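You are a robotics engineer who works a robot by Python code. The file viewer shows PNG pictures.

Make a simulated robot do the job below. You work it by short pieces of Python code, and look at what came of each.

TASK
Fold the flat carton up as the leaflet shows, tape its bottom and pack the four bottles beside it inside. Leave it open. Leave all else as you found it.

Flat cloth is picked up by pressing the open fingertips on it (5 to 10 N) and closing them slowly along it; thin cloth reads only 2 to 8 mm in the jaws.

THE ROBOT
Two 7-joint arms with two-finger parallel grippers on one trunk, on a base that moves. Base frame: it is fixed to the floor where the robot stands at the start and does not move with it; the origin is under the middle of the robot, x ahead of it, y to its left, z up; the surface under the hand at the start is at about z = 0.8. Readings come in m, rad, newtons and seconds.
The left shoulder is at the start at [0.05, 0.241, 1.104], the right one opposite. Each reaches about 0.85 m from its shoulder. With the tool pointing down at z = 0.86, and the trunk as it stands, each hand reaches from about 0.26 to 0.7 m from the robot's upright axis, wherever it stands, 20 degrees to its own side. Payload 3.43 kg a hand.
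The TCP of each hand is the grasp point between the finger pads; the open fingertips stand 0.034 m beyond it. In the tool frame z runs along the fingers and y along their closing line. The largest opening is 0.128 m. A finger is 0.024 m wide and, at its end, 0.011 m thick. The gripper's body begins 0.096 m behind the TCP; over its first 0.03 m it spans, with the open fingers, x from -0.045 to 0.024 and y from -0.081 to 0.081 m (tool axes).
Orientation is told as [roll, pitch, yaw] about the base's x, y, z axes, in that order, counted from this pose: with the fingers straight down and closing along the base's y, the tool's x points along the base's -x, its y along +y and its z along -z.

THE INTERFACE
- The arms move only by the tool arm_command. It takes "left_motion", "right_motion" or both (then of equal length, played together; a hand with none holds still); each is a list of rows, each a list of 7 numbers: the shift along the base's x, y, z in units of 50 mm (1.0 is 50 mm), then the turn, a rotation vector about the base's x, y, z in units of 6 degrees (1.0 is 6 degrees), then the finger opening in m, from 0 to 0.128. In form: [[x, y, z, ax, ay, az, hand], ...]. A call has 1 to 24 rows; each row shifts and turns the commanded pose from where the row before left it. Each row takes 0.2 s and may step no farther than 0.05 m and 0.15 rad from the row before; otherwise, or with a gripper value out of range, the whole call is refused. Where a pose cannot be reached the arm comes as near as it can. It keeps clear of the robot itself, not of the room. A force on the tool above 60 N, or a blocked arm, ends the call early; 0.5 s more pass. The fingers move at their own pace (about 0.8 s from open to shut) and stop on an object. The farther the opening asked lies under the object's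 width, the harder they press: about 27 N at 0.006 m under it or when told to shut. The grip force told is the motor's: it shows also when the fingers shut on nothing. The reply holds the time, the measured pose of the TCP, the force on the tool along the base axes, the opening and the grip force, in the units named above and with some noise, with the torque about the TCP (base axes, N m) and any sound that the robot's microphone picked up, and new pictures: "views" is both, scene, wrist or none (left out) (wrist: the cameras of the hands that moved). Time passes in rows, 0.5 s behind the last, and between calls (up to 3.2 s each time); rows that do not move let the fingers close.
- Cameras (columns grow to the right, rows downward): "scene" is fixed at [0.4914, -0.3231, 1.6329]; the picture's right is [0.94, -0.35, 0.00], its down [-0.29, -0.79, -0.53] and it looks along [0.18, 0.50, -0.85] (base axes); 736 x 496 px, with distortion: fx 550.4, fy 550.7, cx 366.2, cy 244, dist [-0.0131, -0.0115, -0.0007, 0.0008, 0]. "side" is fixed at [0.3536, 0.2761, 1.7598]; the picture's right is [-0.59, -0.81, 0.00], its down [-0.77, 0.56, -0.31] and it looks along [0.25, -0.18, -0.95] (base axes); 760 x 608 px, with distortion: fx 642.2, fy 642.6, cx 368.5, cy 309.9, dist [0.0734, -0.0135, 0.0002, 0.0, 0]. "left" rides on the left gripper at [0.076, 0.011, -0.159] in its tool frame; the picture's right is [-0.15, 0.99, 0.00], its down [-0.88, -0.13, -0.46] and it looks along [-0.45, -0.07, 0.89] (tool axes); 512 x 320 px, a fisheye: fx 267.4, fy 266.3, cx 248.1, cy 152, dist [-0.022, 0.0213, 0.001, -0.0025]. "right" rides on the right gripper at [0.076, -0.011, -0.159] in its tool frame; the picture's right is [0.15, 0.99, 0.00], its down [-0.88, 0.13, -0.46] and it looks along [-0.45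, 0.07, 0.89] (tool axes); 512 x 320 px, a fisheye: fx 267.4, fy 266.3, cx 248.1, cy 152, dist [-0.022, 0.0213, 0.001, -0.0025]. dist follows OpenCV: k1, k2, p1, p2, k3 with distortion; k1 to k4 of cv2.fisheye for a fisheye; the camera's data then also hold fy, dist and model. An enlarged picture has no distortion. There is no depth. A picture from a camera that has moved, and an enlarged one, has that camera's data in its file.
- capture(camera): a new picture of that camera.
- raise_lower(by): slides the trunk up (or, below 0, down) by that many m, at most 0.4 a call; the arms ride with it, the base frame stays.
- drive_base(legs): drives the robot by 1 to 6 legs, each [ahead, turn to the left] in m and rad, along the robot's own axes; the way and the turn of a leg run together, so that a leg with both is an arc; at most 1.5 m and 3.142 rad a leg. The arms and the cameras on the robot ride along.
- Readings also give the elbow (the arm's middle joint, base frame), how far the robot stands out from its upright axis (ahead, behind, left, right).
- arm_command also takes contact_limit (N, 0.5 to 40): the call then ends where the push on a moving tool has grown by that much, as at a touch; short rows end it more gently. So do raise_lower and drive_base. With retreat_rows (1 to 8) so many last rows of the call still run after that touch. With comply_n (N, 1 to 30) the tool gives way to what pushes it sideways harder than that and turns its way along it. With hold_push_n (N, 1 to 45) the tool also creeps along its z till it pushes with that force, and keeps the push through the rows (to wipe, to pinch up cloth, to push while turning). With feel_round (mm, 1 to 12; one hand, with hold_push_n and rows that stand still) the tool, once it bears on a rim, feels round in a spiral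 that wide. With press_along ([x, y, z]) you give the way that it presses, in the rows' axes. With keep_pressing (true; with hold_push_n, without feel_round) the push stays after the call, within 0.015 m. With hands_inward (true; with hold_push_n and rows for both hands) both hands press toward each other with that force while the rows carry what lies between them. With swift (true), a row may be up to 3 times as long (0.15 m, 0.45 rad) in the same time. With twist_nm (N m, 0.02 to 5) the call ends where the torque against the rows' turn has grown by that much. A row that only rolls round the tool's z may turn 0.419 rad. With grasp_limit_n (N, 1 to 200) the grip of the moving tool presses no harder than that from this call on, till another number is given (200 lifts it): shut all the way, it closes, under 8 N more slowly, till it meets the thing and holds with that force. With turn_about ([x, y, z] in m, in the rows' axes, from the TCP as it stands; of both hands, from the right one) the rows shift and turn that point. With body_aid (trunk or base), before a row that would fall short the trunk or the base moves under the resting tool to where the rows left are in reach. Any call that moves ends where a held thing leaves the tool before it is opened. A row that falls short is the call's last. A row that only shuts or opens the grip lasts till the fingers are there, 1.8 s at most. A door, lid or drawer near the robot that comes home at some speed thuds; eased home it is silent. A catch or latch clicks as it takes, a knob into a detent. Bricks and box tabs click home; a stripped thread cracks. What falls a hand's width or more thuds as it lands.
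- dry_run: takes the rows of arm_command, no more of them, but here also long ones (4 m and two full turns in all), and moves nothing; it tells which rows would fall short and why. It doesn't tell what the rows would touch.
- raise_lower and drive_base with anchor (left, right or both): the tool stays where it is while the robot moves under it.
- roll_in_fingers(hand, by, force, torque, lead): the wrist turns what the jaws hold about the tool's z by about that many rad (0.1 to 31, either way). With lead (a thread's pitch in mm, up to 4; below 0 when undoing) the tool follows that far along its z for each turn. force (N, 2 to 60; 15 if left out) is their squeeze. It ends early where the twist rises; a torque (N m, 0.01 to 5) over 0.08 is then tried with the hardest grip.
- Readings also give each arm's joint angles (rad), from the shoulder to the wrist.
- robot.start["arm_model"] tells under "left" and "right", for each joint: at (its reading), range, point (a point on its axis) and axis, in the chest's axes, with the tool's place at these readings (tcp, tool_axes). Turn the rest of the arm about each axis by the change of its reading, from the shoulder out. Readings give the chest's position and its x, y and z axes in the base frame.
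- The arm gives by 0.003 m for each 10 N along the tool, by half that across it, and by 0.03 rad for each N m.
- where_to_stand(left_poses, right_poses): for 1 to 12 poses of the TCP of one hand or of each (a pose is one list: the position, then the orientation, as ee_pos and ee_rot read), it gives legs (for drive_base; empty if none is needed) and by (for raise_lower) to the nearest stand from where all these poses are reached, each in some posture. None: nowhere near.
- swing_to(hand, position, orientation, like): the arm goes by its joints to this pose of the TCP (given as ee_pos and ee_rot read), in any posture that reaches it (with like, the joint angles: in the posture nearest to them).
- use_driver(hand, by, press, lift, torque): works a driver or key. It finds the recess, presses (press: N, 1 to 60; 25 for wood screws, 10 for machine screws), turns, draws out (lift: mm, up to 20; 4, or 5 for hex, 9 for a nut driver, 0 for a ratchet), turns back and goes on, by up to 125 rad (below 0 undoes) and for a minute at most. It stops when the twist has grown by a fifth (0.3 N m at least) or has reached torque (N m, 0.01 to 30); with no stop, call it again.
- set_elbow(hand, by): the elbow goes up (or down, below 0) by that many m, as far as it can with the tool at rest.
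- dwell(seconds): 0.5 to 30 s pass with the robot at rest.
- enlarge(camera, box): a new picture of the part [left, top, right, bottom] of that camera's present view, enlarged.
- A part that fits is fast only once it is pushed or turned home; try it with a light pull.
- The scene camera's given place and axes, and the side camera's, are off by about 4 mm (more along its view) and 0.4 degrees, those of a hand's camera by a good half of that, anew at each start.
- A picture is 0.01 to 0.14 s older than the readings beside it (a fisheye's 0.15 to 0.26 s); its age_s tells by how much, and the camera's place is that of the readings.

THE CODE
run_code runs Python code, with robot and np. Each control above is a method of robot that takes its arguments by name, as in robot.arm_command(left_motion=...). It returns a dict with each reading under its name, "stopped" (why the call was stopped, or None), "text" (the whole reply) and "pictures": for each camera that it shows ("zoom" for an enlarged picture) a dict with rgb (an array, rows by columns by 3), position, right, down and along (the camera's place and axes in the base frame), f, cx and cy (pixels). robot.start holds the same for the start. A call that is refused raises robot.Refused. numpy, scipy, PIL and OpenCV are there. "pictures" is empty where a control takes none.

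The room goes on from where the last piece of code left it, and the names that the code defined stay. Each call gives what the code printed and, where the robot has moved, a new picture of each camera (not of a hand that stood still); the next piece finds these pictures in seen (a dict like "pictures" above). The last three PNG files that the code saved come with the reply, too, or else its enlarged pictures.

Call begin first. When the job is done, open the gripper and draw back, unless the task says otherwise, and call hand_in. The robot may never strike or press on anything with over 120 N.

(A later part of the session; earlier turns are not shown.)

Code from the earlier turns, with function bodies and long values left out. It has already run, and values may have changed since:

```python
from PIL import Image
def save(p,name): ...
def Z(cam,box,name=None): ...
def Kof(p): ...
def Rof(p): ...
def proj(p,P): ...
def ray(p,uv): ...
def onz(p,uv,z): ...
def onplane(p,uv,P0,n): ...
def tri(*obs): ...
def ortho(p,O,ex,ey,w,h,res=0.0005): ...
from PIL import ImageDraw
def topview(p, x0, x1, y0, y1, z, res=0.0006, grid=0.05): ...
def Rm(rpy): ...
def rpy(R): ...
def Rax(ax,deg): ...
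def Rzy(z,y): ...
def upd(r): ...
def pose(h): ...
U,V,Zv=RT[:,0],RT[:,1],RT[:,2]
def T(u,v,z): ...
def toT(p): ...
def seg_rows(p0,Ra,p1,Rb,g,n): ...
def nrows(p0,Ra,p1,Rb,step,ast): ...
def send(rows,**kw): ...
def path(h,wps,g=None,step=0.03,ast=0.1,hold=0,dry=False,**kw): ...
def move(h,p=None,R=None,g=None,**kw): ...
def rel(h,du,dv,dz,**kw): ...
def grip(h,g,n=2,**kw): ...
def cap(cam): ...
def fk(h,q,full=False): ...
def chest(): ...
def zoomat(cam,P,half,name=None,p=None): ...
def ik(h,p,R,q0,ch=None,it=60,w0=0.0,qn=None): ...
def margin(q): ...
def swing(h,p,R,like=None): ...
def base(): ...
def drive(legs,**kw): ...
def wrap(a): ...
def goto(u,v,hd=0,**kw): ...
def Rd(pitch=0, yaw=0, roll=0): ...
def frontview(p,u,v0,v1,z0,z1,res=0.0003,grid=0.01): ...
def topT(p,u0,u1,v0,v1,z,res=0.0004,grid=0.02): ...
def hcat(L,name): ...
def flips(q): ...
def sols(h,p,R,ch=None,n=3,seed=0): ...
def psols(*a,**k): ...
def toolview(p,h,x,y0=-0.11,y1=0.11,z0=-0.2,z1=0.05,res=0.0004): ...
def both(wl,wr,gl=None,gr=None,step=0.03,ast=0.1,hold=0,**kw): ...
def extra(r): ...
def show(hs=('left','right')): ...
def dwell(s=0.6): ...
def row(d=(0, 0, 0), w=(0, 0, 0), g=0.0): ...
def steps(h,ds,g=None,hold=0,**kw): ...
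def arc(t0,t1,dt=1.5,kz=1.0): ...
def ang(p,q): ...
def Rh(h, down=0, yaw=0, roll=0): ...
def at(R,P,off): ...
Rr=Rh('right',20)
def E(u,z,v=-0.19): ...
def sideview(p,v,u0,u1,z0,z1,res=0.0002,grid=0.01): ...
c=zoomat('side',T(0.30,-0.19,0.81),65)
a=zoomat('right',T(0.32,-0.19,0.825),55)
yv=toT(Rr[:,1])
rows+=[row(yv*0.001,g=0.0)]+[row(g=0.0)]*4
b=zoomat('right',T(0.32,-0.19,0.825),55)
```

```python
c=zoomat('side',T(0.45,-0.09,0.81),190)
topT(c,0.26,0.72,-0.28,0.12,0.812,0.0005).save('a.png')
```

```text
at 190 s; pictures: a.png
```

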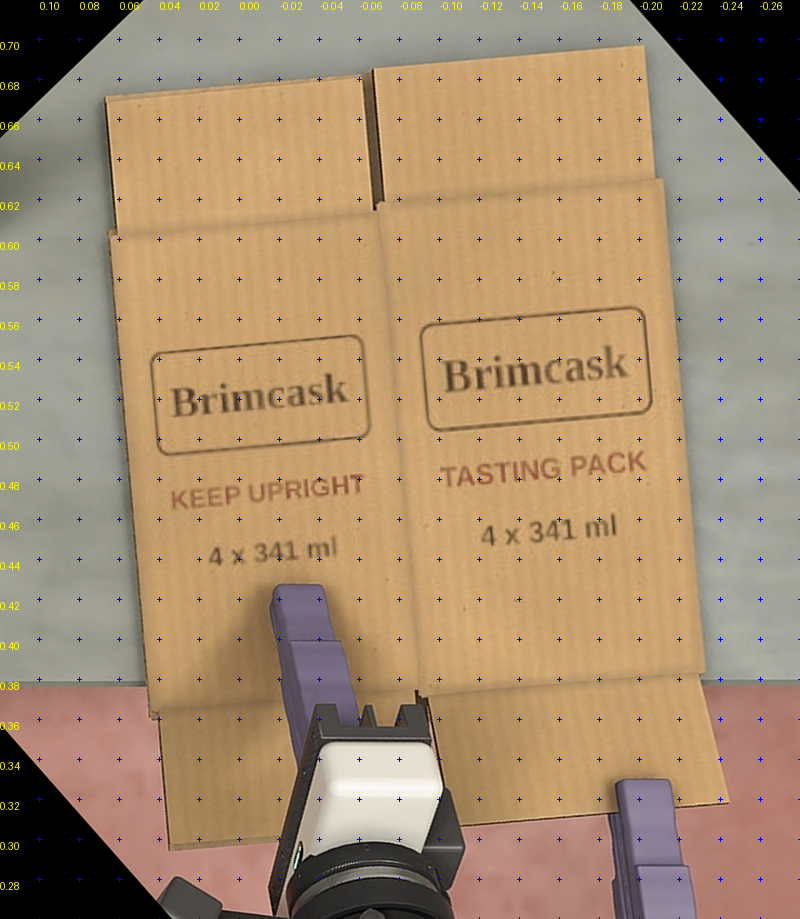

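```python
def about(p,R,C,ax,deg,n=None):
    n=n or max(1,int(np.ceil(abs(deg)/3))); out=[]
    for i in range(1,n+1):
        Q=Rax(ax,deg*i/n); out.append((np.array(C)+Q@(p-np.array(C)),Q@R))
    return out
p,R=pose('right')
r=path('right',about(p,R,T(0.416,-0.025,0.81),Zv,-4.9,5),hold=2); show()
p,R=pose('right')
Cc=T(0.3675,-0.19,0.8106)
r=path('right',about(p,R,Cc,V,20,8),hold=3); show()
r=grip('right',0.03,5); show()
c=zoomat('side',T(0.45,-0.09,0.81),190); a=zoomat('right',T(0.33,-0.2,0.83),80)
hcat([topT(c,0.26,0.72,-0.28,0.12,0.812,0.0007),a['rgb']],'a.png')
```

```text
l [ 0.4    -0.0248  0.8402] z [ 0.71 -0.01 -0.7 ] y [ 0.7  -0.    0.71] F [0.6 0.4 4.7] M [-0.01 -0.05  0.  ] w 0.0 18.5 q [ 1.36  0.22 -1.75  1.12  0.67 -0.91 -0.25]
r [ 0.2879 -0.1807  0.8404] z [ 0.94 -0.09 -0.34] y [-0.34  0.02 -0.94] F [1.1 0.6 0.5] M [-0.36 -0.04  0.14] w 0.0027 27.0 q [ 1.16  0.38 -1.87  1.68 -0.14 -1.42  0.34]
l [ 0.4001 -0.0248  0.8404] z [ 0.71 -0.01 -0.7 ] y [ 0.7  -0.    0.71] F [ 1.  -0.2  5.6] M [-0.02 -0.11  0.06] w 0.0 18.6 q [ 1.36  0.22 -1.75  1.12  0.68 -0.91 -0.25]
r [ 0.3014 -0.1797  0.8654] z [ 0.76 -0.09 -0.64] y [-0.64  0.02 -0.77] F [-3.  -1.3  0.9] M [-0.34 -0.11  0.1 ] w 0.0027 27.4 q [ 1.32  0.4  -1.72  1.67  0.41 -1.33  0.03]
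l [ 0.4002 -0.0247  0.8402] z [ 0.71 -0.01 -0.7 ] y [ 0.7  -0.    0.71] F [1.2 0.3 4.8] M [-0.03 -0.11  0.04] w 0.0 18.6 q [ 1.36  0.22 -1.75  1.12  0.68 -0.91 -0.25]
r [ 0.3026 -0.178   0.8651] z [ 0.76 -0.08 -0.64] y [-0.64  0.03 -0.77] F [-0.2 -0.6 -0.9] M [-0.02  0.05 -0.01] w 0.0297 0.8 q [ 1.31  0.4  -1.71  1.67  0.41 -1.33  0.04]
at 195 s; pictures: scene, right, side, a.png
```

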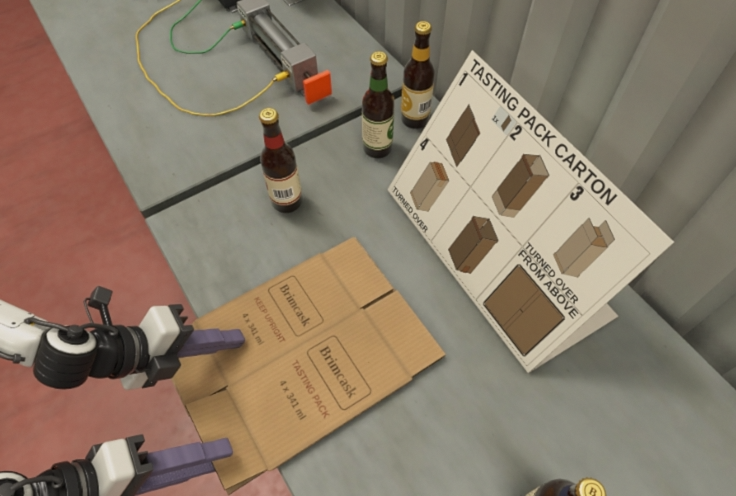

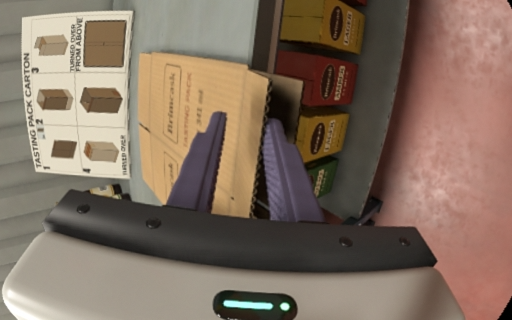

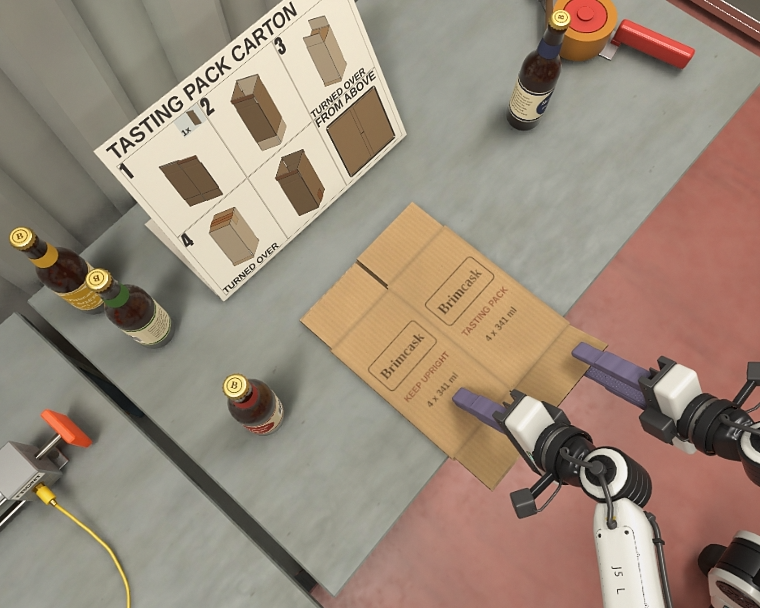

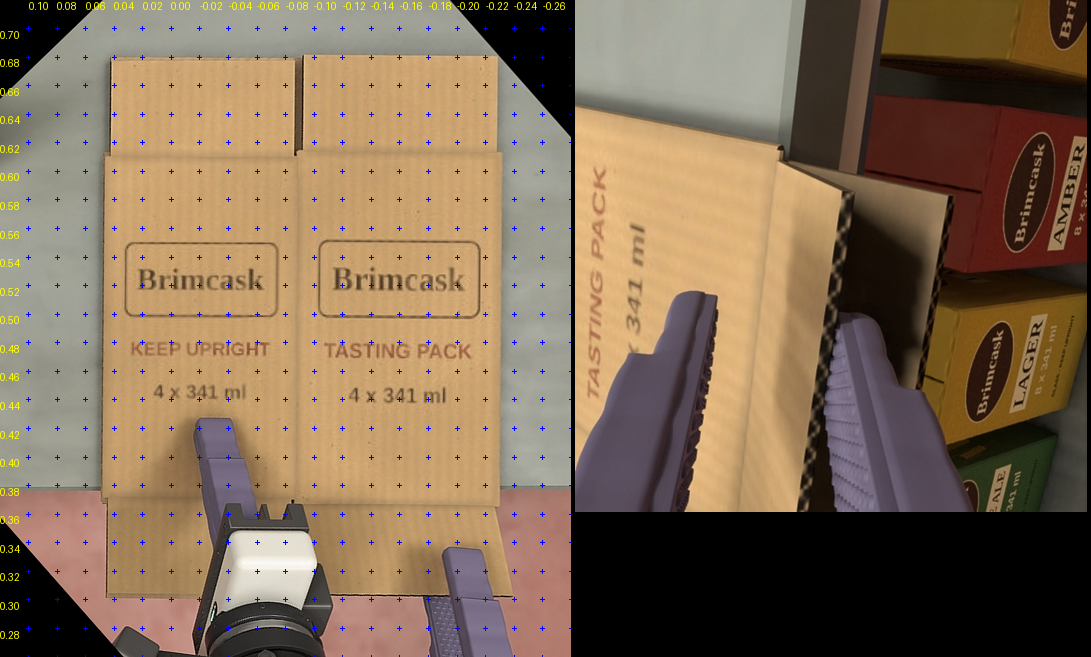

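```python
def flapang(p,uv,v,C):
    P=toT(onplane(p,uv,T(0,v,0),V)); return P,np.degrees(np.arctan2(P[2]-C[1],C[0]-P[0]))
Rr=Rh('right',25); w=0.03
r=path('right',[(E(0.321,0.8235),Rr)],step=0.003,ast=0.04,hold=4); show('right')
a=zoomat('right',T(0.33,-0.2,0.83),80)
hcat([sideview(a,-0.224,0.28,0.40,0.78,0.87),a['rgb']],'a.png')
```

```text
r [ 0.2956 -0.1915  0.8518] z [ 0.91  0.   -0.42] y [-0.42  0.   -0.91] F [ 0.3 -0.6 -0.2] M [0.04 0.02 0.01] w 0.0298 0.2 q [ 1.23  0.49 -1.84  1.76 -0.04 -1.27  0.25]
at 198 s; pictures: scene, right, side, a.png
```

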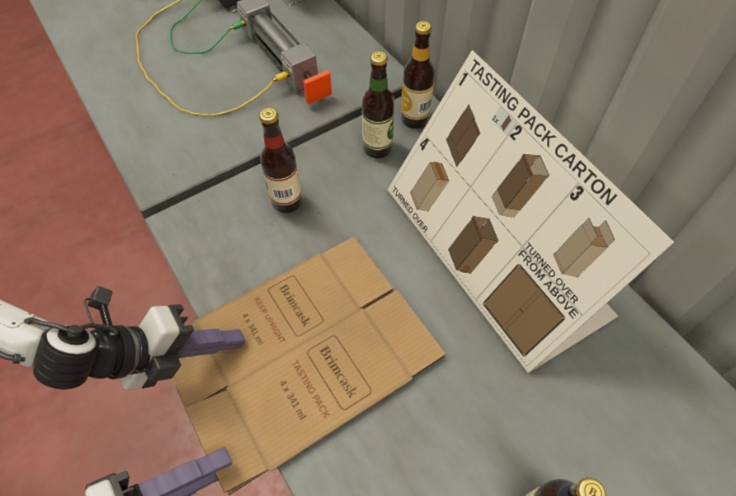

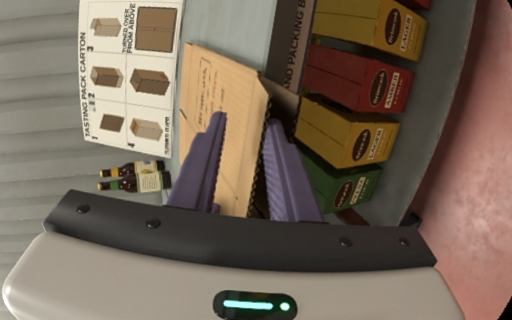

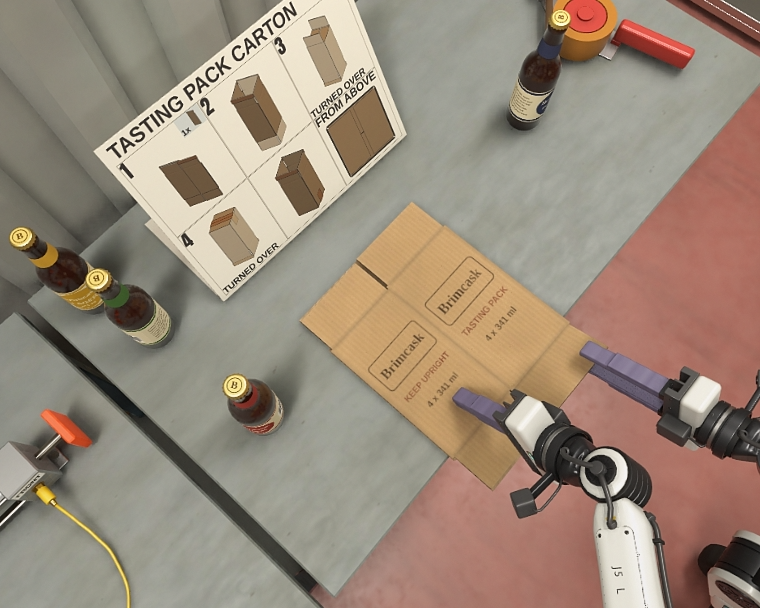

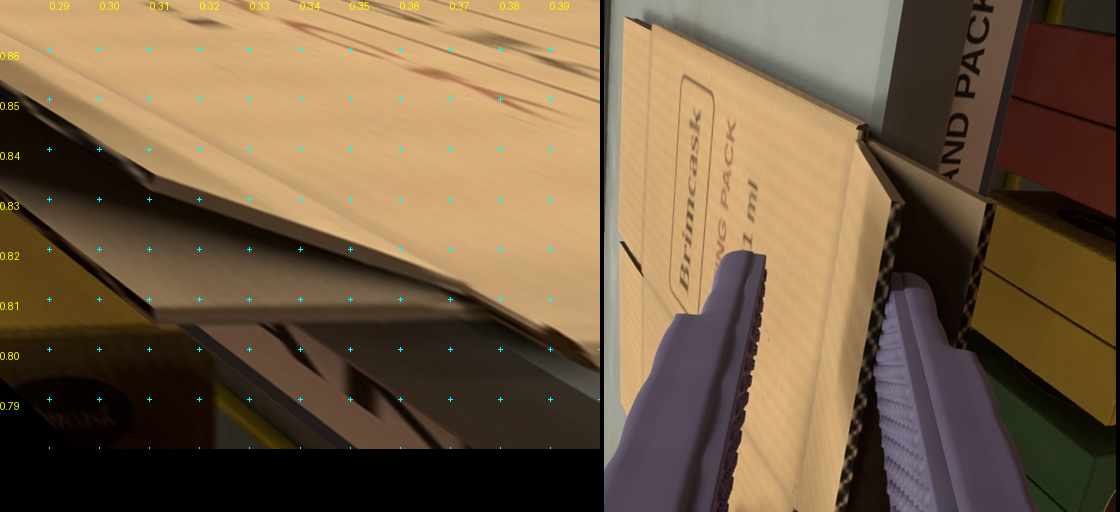

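```python
Rr=Rh('right',20)
r=path('right',[(E(0.339,0.8215),Rr)],step=0.003,ast=0.04,hold=3); show('right')
yv=toT(Rr[:,1]); rows=[]
for g in (0.026,0.022,0.018,0.014,0.010,0.006): rows.append(row(yv*0.002,g=g))
rows+=[row(yv*0.001,g=0.0)]+[row(g=0.0)]*4
r=send({'right':rows}); show()
r=steps('left',[(-0.002,0,0.004)]*6); 
r=path('left',[(T(0.26,0.015,0.88),Rh('left',25)),(T(0.235,0.02,0.82),Rh('left',0))],g=0.026); show()
c=zoomat('side',T(0.36,-0.09,0.81),140); a=zoomat('right',T(0.33,-0.2,0.83),80)
hcat([topT(c,0.24,0.44,-0.26,0.08,0.81,0.0005),a['rgb']],'a.png')
```

```text
r [ 0.3117 -0.1893  0.8474] z [ 0.94 -0.   -0.34] y [-0.34 -0.01 -0.94] F [-0.8  0.1 -1.3] M [0.01 0.04 0.  ] w 0.0298 1.3 q [ 1.19  0.45 -1.85  1.67 -0.16 -1.25  0.3 ]
l [ 0.4004 -0.0249  0.8403] z [ 0.71 -0.01 -0.7 ] y [ 0.7  -0.    0.71] F [ 1.2 -0.8  5.4] M [-0.06 -0.15  0.01] w 0.0 18.8 q [ 1.36  0.22 -1.75  1.13  0.68 -0.92 -0.25]
r [ 0.3061 -0.1906  0.8353] z [ 0.94 -0.   -0.35] y [-0.35 -0.01 -0.94] F [-0.4  0.6 -0.1] M [-0.03  0.13  0.  ] w 0.0025 27.2 q [ 1.17  0.45 -1.85  1.66 -0.18 -1.25  0.31]
l [0.2336 0.019  0.8212] z [ 1.  0. -0.] y [0. 0. 1.] F [-0.4 -0.4  0. ] M [-0.01  0.02 -0.01] w 0.0261 0.1 q [ 1.02  0.43 -2.08  1.66 -0.68 -1.59  0.6 ]
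r [ 0.3079 -0.1889  0.8351] z [ 0.94 -0.   -0.35] y [-0.35 -0.   -0.94] F [-0.6  0.3 -0.4] M [0.04 0.02 0.  ] w 0.0025 26.8 q [ 1.16  0.45 -1.85  1.66 -0.18 -1.25  0.32]
at 208 s; pictures: scene, right, left, side, a.png
```

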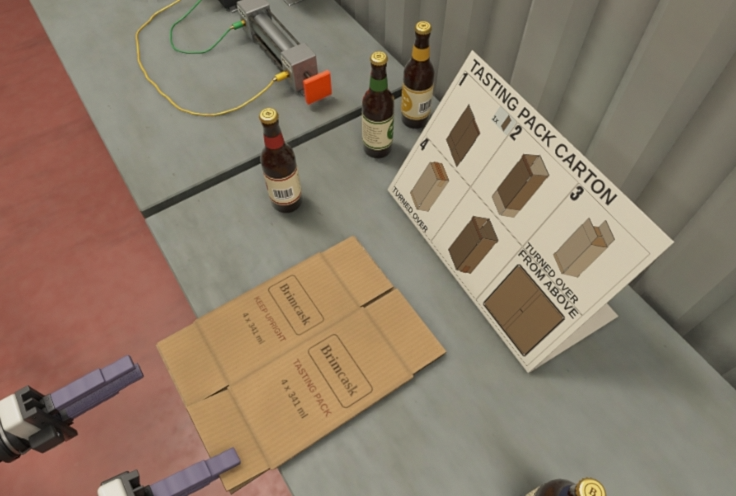

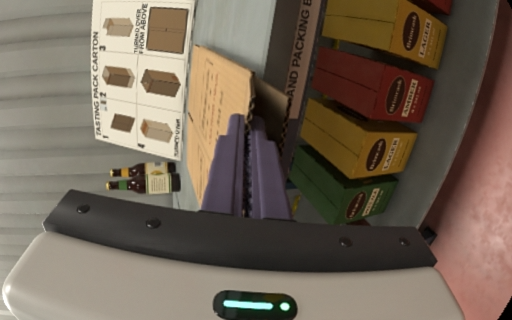

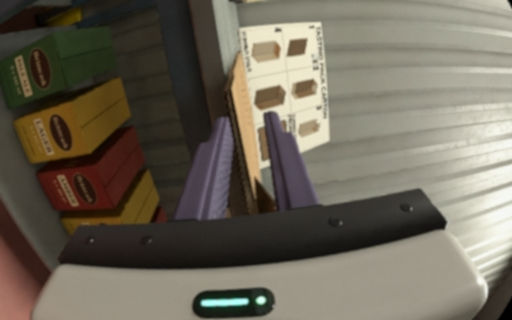

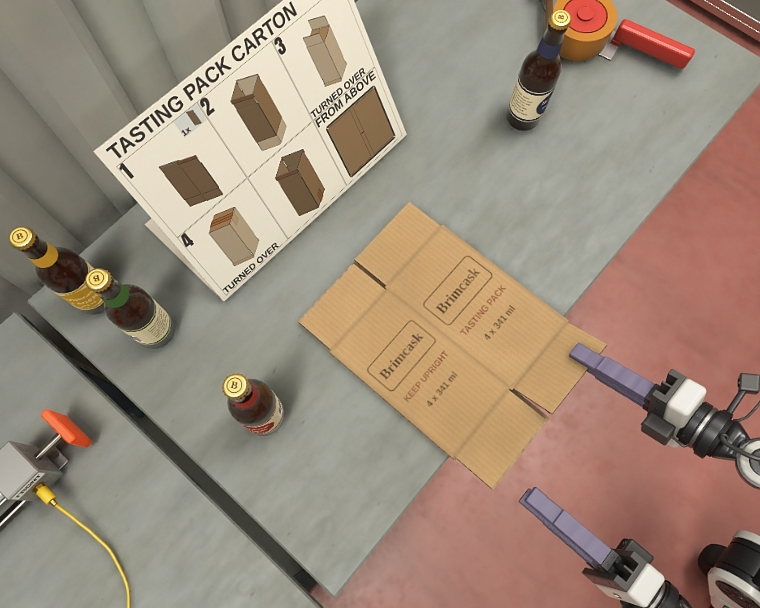

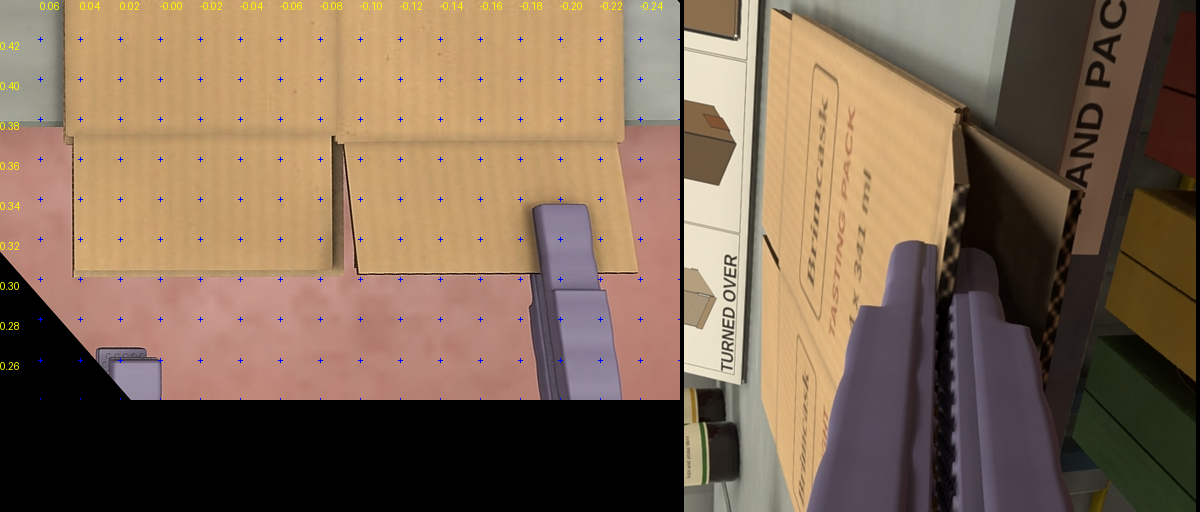

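```python
Rl=Rh('left',-20); wl=0.026
def El(u,z,v=0.02): return at(Rl,T(u,v,z),[0,wl/2,0.034])
r=path('left',[(El(0.28,0.812),Rl),(El(0.298,0.811),Rl)],step=0.008,ast=0.06,hold=3); show('left')
c=zoomat('side',T(0.30,0.02,0.81),65); a=zoomat('left',T(0.30,0.02,0.805),45)
hcat([topT(c,0.26,0.34,-0.03,0.07,0.807,0.0002,0.01),frontview(a,0.303,-0.03,0.07,0.77,0.84,0.0002)],'a.png')
```

```text
l [0.2718 0.0206 0.7879] z [0.94 0.   0.34] y [-0.34 -0.    0.94] F [ 0.6 -1.4  0.9] M [0.02 0.02 0.  ] w 0.0261 0.1 q [ 0.82  0.18 -2.1   0.95 -0.95 -1.62  0.94]
at 211 s; pictures: scene, left, side, a.png
```

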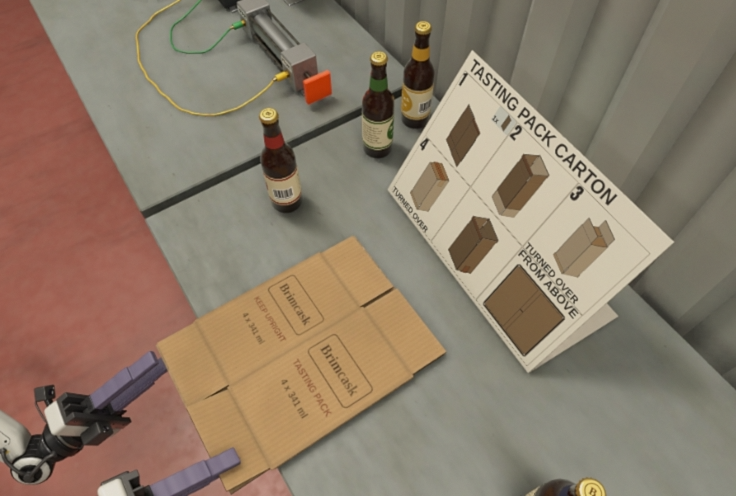

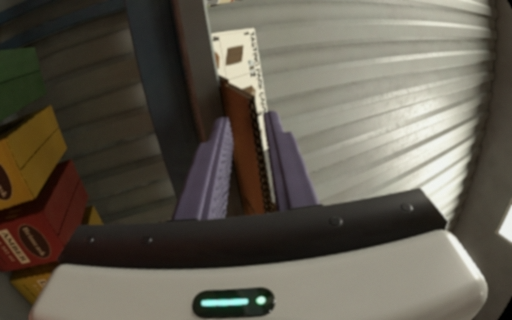

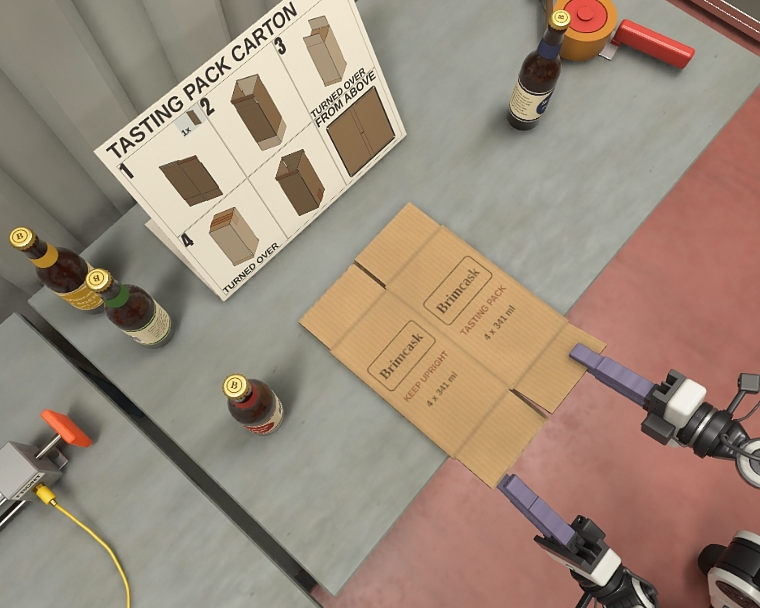

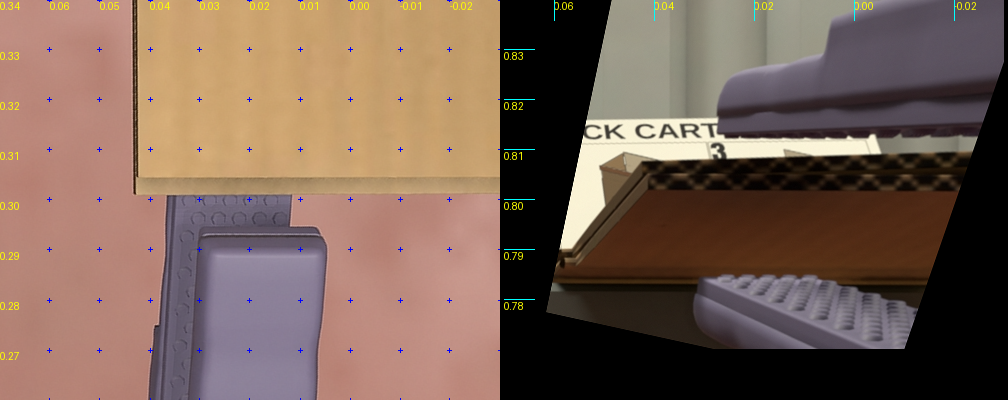

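```python
r=steps('left',[(0.00215,0,0)]*4,hold=2); show('left')
c0=zoomat('side',T(0.30,0.02,0.81),65)
r=steps('left',[(0,0,-0.002)]*4+[(0.0002,0,-0.002)]*4,hold=3); show()
c=zoomat('side',T(0.30,0.02,0.81),65); a=zoomat('left',T(0.30,0.02,0.80),45)
hcat([topT(c0,0.26,0.34,-0.03,0.07,0.807,0.0002,0.01),topT(c,0.26,0.34,-0.03,0.07,0.807,0.0002,0.01),frontview(a,0.305,-0.03,0.07,0.77,0.84,0.0002)],'a.png')
```

```text
l [0.2799 0.021  0.7858] z [0.94 0.   0.34] y [-0.34 -0.    0.94] F [-0.8  0.2  0.2] M [ 0.02  0.01 -0.02] w 0.0261 0.0 q [ 0.82  0.16 -2.09  0.91 -0.95 -1.59  0.96]
l [0.2813 0.0211 0.7714] z [0.94 0.   0.34] y [-0.34 -0.    0.94] F [0.6 0.4 1.7] M [-0.02 -0.04 -0.01] w 0.0261 0.7 q [ 0.78  0.11 -2.09  0.78 -0.96 -1.57  1.01]
r [ 0.308  -0.1891  0.835 ] z [ 0.94 -0.01 -0.34] y [-0.34 -0.   -0.94] F [ 1.2  0.7 -1.4] M [-0.03 -0.01 -0.05] w 0.0025 27.2 q [ 1.16  0.44 -1.85  1.66 -0.18 -1.25  0.31]
at 214 s; pictures: scene, left, side, a.png
```

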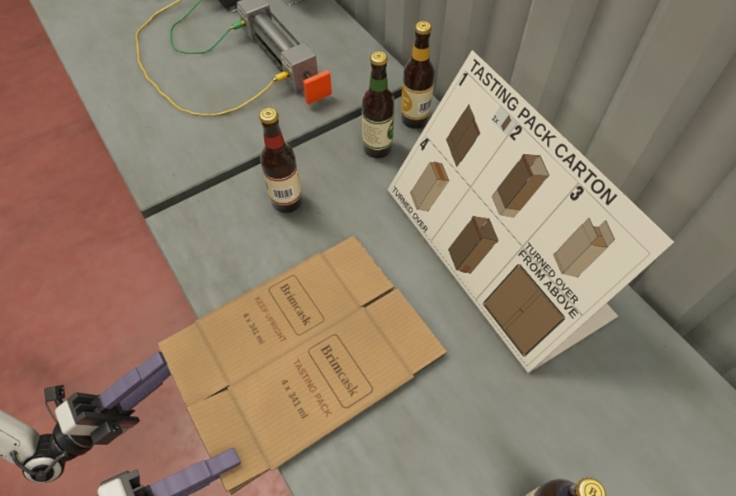

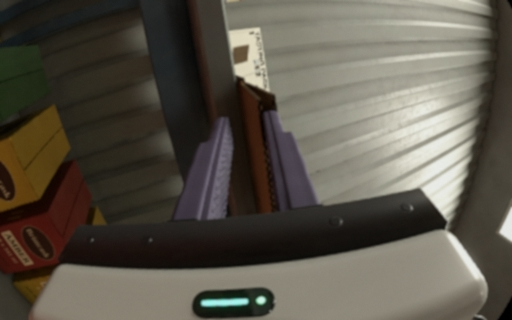

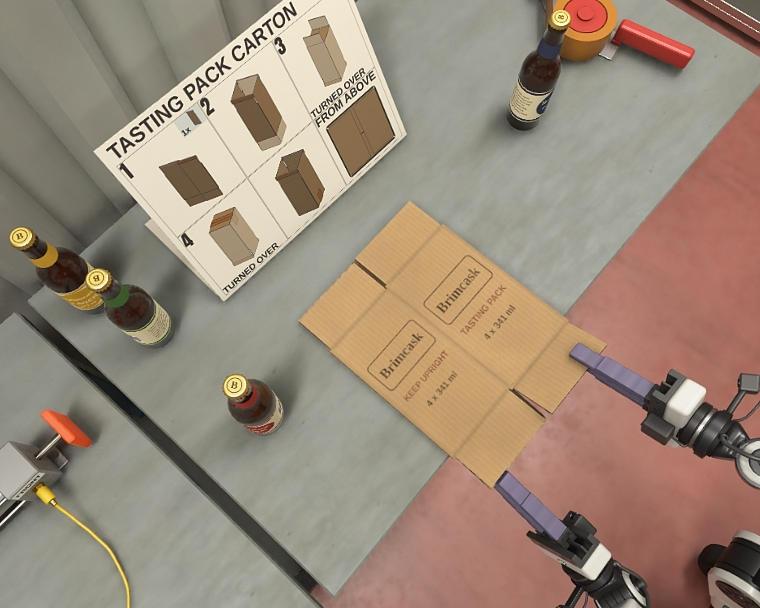

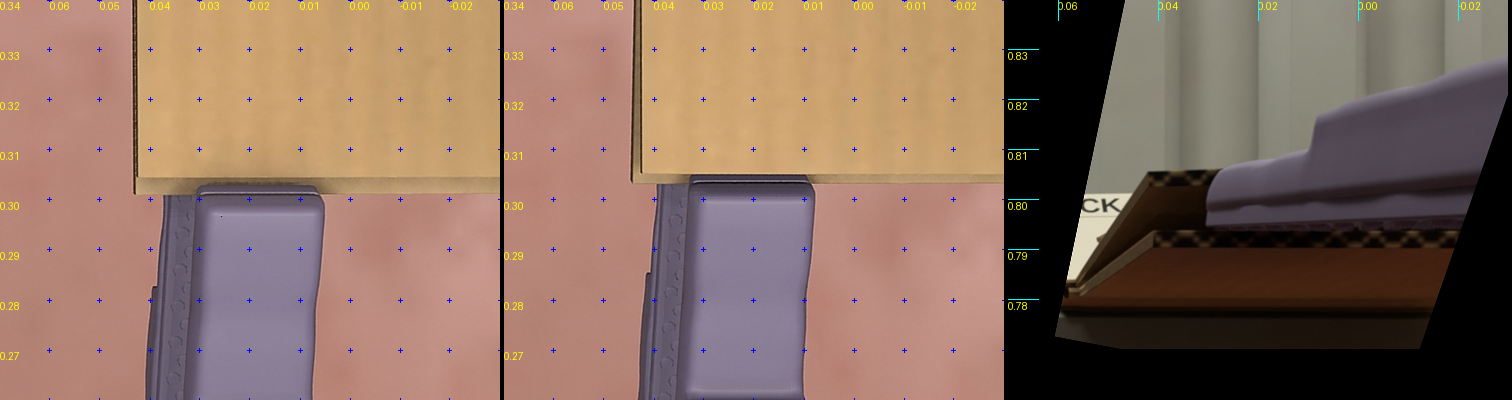

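```python
r=path('left',[(El(0.317,0.789),Rl),(El(0.325,0.780),Rl),(El(0.333,0.770),Rl)],step=0.003,hold=2); show()
a=zoomat('left',T(0.33,0.02,0.79),70)
r=path('left',[(El(0.329,0.789),Rl),(El(0.343,0.7935),Rl)],step=0.003,hold=2); show()
b=zoomat('left',T(0.33,0.02,0.79),70); c=zoomat('side',T(0.36,-0.09,0.81),140)
hcat([a['rgb'],b['rgb'],topT(c,0.24,0.44,-0.26,0.08,0.81,0.0005)],'a.png')
```

```text
l [0.3043 0.0184 0.7469] z [ 0.94 -0.01  0.35] y [-0.35  0.01  0.94] F [-3.4 -0.1  2.6] M [ 0.02 -0.14 -0.02] w 0.0264 1.4 q [ 0.61 -0.19 -2.15  0.05 -0.94 -1.35  1.34]
r [ 0.3092 -0.1899  0.8361] z [ 0.94 -0.02 -0.34] y [-0.34  0.01 -0.94] F [ 3.4 -0.3 -0.1] M [ 0.07 -0.19 -0.54] w 0.0025 27.3 q [ 1.16  0.44 -1.85  1.65 -0.18 -1.27  0.32]
l [0.316  0.02   0.7686] z [0.94 0.   0.33] y [-0.33 -0.    0.94] F [-0.1 -0.4  1.6] M [ 0.01 -0.02 -0.02] w 0.0262 0.9 q [ 0.77  0.01 -2.12  0.53 -0.9  -1.45  1.13]
r [ 0.3086 -0.1893  0.8362] z [ 0.94 -0.02 -0.34] y [-0.34  0.   -0.94] F [ 2.7  0.4 -0.5] M [-0.   -0.09 -0.46] w 0.0025 27.2 q [ 1.16  0.44 -1.85  1.65 -0.18 -1.26  0.32]
at 221 s; pictures: scene, left, side, a.png
```

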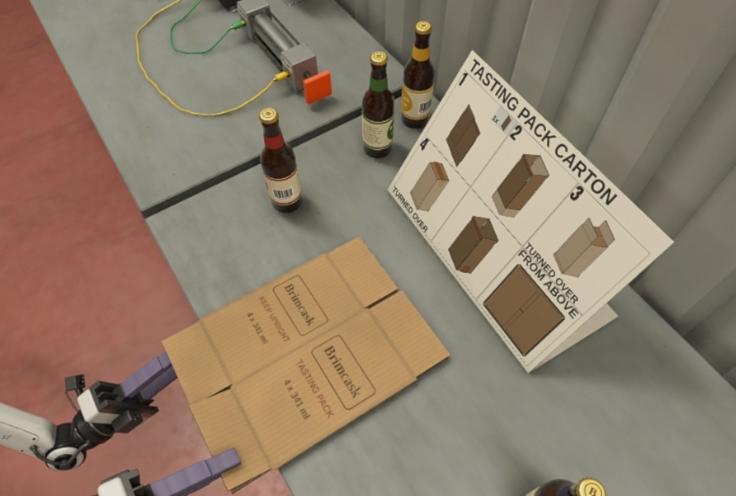

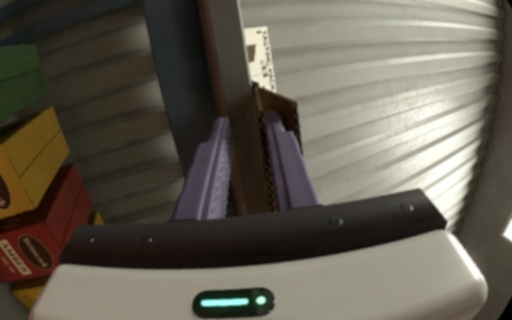

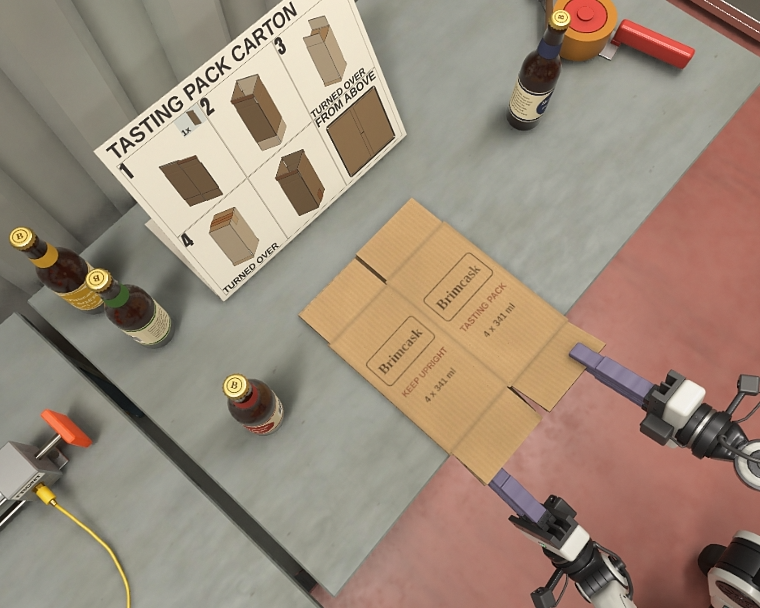

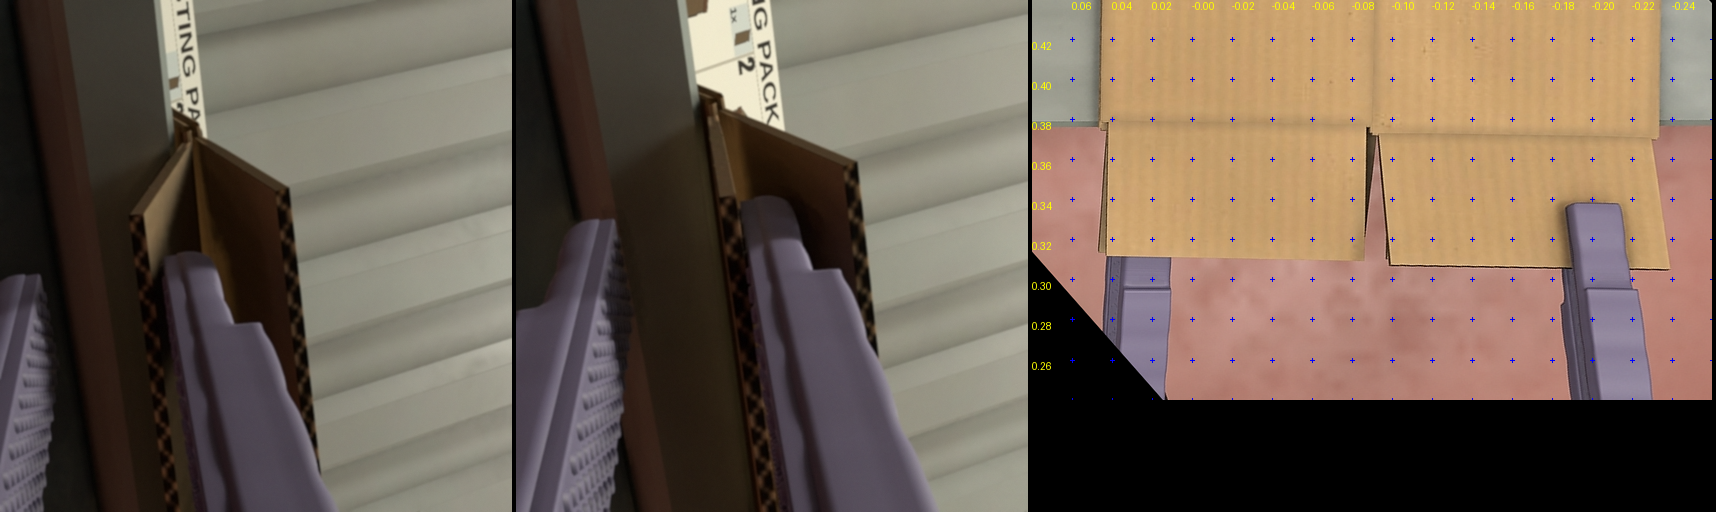

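```python
yv=toT(Rl[:,1]); rows=[]
for g in (0.022,0.018,0.014,0.010,0.006): rows.append(row(yv*0.002,g=g))
rows+=[row(yv*0.0015,g=0.0)]+[row(g=0.0)]*4
r=send({'left':rows}); show()
r=steps('left',[(-0.001,0,0)]*4,hold=4); show()
b=zoomat('left',T(0.33,0.02,0.79),70); c=zoomat('side',T(0.36,-0.09,0.81),140)
hcat([b['rgb'],topT(c,0.24,0.44,-0.26,0.08,0.81,0.0005)],'a.png')
```

```text
l [0.313  0.0197 0.7791] z [0.94 0.   0.33] y [-0.33 -0.    0.94] F [-1.8  1.9 -0.5] M [-0.1   0.11  0.  ] w 0.0025 26.9 q [ 0.8   0.08 -2.07  0.68 -0.94 -1.48  1.06]
r [ 0.3087 -0.1896  0.8362] z [ 0.94 -0.01 -0.34] y [-0.34  0.   -0.94] F [ 1.8 -0.6  0.1] M [ 0.02 -0.09 -0.38] w 0.0025 26.9 q [ 1.16  0.44 -1.85  1.65 -0.18 -1.26  0.32]
l [0.3098 0.0205 0.7775] z [0.94 0.01 0.33] y [-0.33  0.    0.94] F [ 1.6 -1.4 -0.5] M [-0.14  0.14  0.36] w 0.0025 27.0 q [ 0.8   0.08 -2.07  0.7  -0.93 -1.49  1.04]
r [ 0.3069 -0.1898  0.8347] z [ 0.94 -0.   -0.34] y [-0.34 -0.   -0.94] F [-2.6  0.2 -0.5] M [ 0.06  0.02 -0.02] w 0.0025 26.8 q [ 1.16  0.45 -1.85  1.66 -0.18 -1.25  0.32]
at 224 s; pictures: scene, left, side, a.png
```

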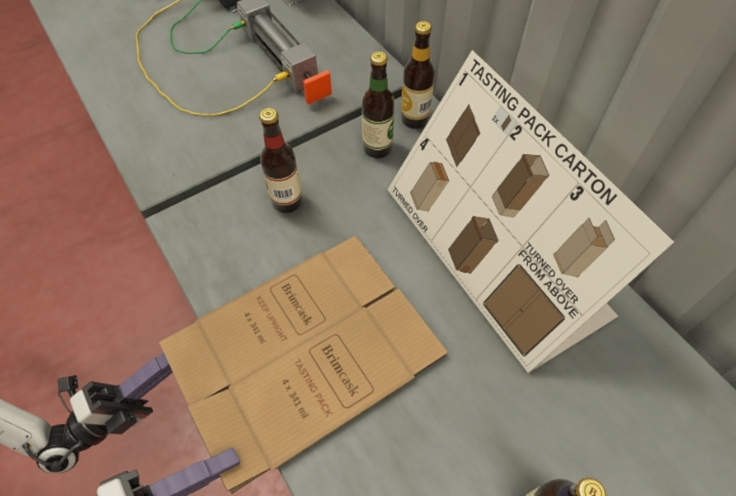

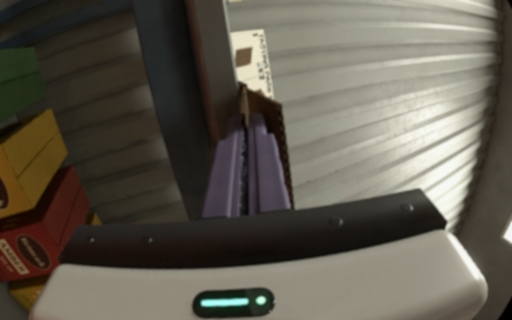

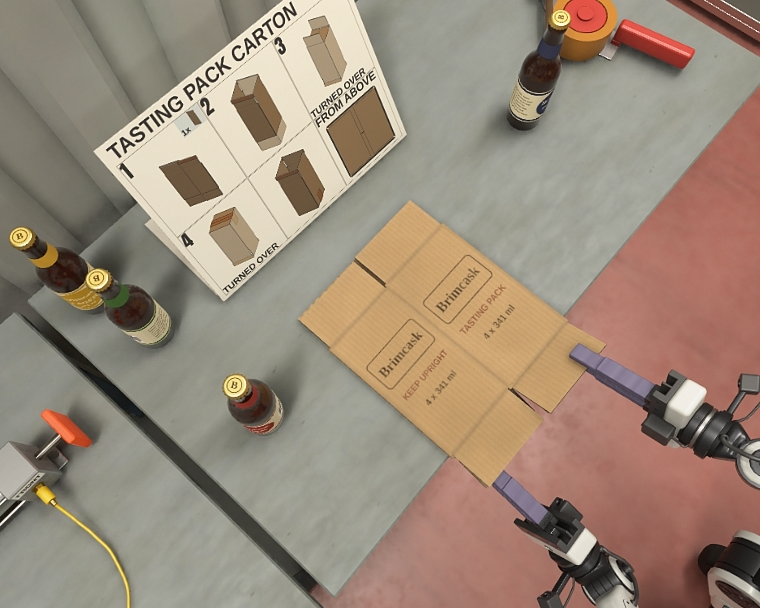

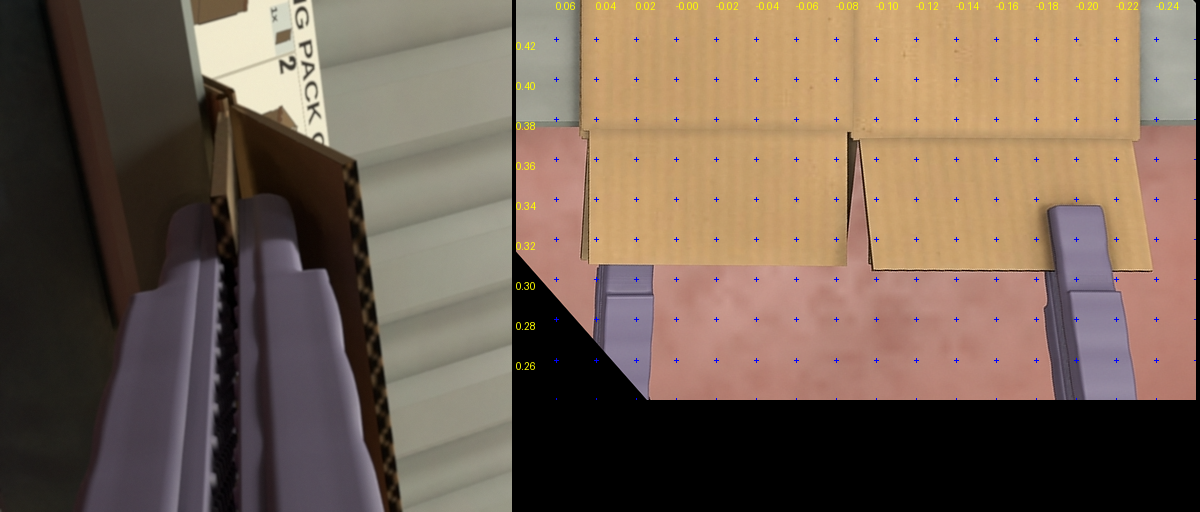

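```python
WB=0.133
r=steps('left',[(0.001,0,0)]*1,hold=1)
r=steps('right',arc(2,12,1.5),hold=4); show()
r=steps('right',arc(12,30,2),hold=4); show()
```

```text
l [0.3094 0.0208 0.7789] z [0.94 0.01 0.34] y [-0.34  0.01  0.94] F [-0.  -2.9  2.9] M [-0.32 -0.03  0.31] w 0.0025 26.6 q [ 0.8   0.08 -2.07  0.69 -0.94 -1.49  1.05]
r [ 0.3084 -0.1875  0.8598] z [ 0.94 -0.01 -0.35] y [-0.35 -0.01 -0.94] F [-0.1  2.2 -3.2] M [-0.12  0.22 -0.27] w 0.0025 27.0 q [ 1.22  0.45 -1.85  1.71 -0.12 -1.29  0.28]
l [0.3098 0.0194 0.7816] z [0.94 0.01 0.35] y [-0.35  0.01  0.94] F [ 0.1 -1.3  4.3] M [-0.46 -0.21  0.3 ] w 0.0028 26.6 q [ 0.8   0.07 -2.07  0.68 -0.94 -1.5   1.06]
r [ 0.3068 -0.1728  0.8978] z [ 0.94 -0.01 -0.34] y [-0.34 -0.01 -0.94] F [ 1.4  1.7 -6. ] M [-0.47  0.32 -0.44] w 0.0025 26.8 q [ 1.28  0.44 -1.82  1.77 -0.04 -1.34  0.23]
at 230 s; pictures: scene, right, side
```

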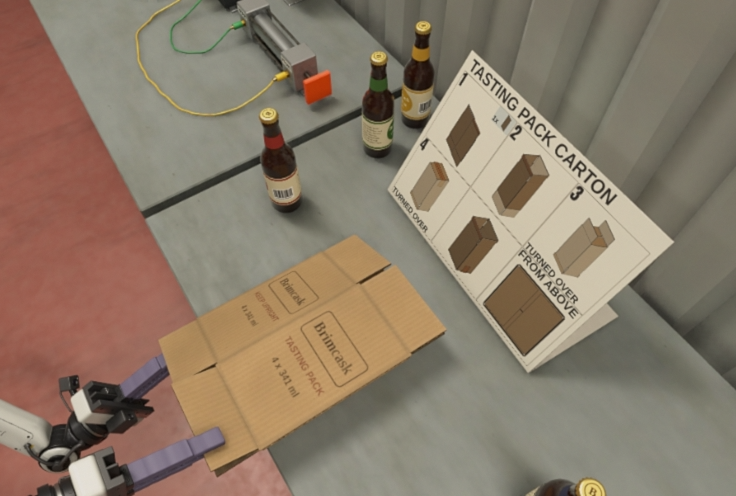

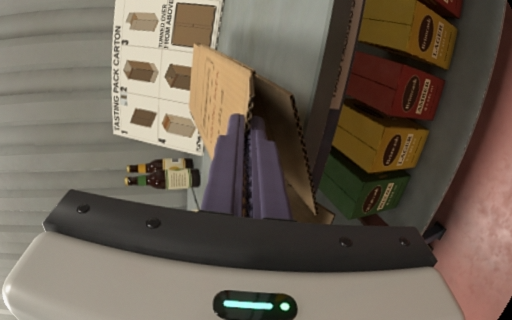

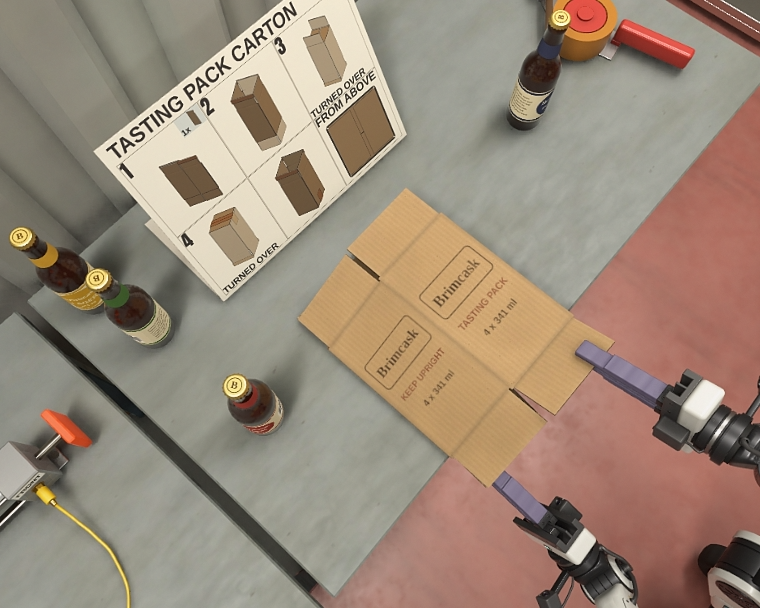

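```python
for a_,b_ in ((30,45),(45,60),(60,75)):
    r=steps('right',arc(a_,b_,2),hold=4); show()
    if r['stopped'] or max(r['left_grip_width'],r['right_grip_width'])>0.006: break
```

```text
l [0.3092 0.0221 0.7802] z [0.94 0.02 0.35] y [-0.35  0.01  0.94] F [-0.6  2.5  4.2] M [-0.53 -0.15  0.24] w 0.0028 26.2 q [ 0.8   0.08 -2.07  0.68 -0.94 -1.5   1.06]
r [ 0.3076 -0.15    0.9254] z [ 0.94 -0.01 -0.34] y [-0.34 -0.01 -0.94] F [ 0.7 -1.3 -6. ] M [-0.52  0.27 -0.42] w 0.0027 26.5 q [ 1.32  0.39 -1.78  1.78  0.02 -1.39  0.18]
l [0.3101 0.0243 0.7807] z [0.94 0.02 0.34] y [-0.34  0.01  0.94] F [-0.2  2.5  3.4] M [-0.53 -0.14  0.23] w 0.003 26.8 q [ 0.8   0.08 -2.07  0.68 -0.94 -1.5   1.06]
r [ 0.3073 -0.1256  0.9483] z [ 0.94 -0.01 -0.34] y [-0.34 -0.01 -0.94] F [ 0.8 -3.2 -4.4] M [-0.55  0.25 -0.35] w 0.0027 26.9 q [ 1.34  0.32 -1.74  1.75  0.06 -1.43  0.14]
l [0.3099 0.0241 0.7804] z [0.94 0.02 0.34] y [-0.34  0.01  0.94] F [0.3 3.5 2.3] M [-0.51 -0.08  0.18] w 0.0028 26.9 q [ 0.79  0.07 -2.07  0.67 -0.94 -1.49  1.07]
r [ 0.308  -0.0928  0.9614] z [ 0.94 -0.01 -0.34] y [-0.34 -0.01 -0.94] F [ 1.1 -3.9 -4.8] M [-0.53  0.19 -0.27] w 0.0027 27.3 q [ 1.36  0.22 -1.72  1.69  0.1  -1.46  0.13]
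at 238 s; pictures: scene, right, left, side
```

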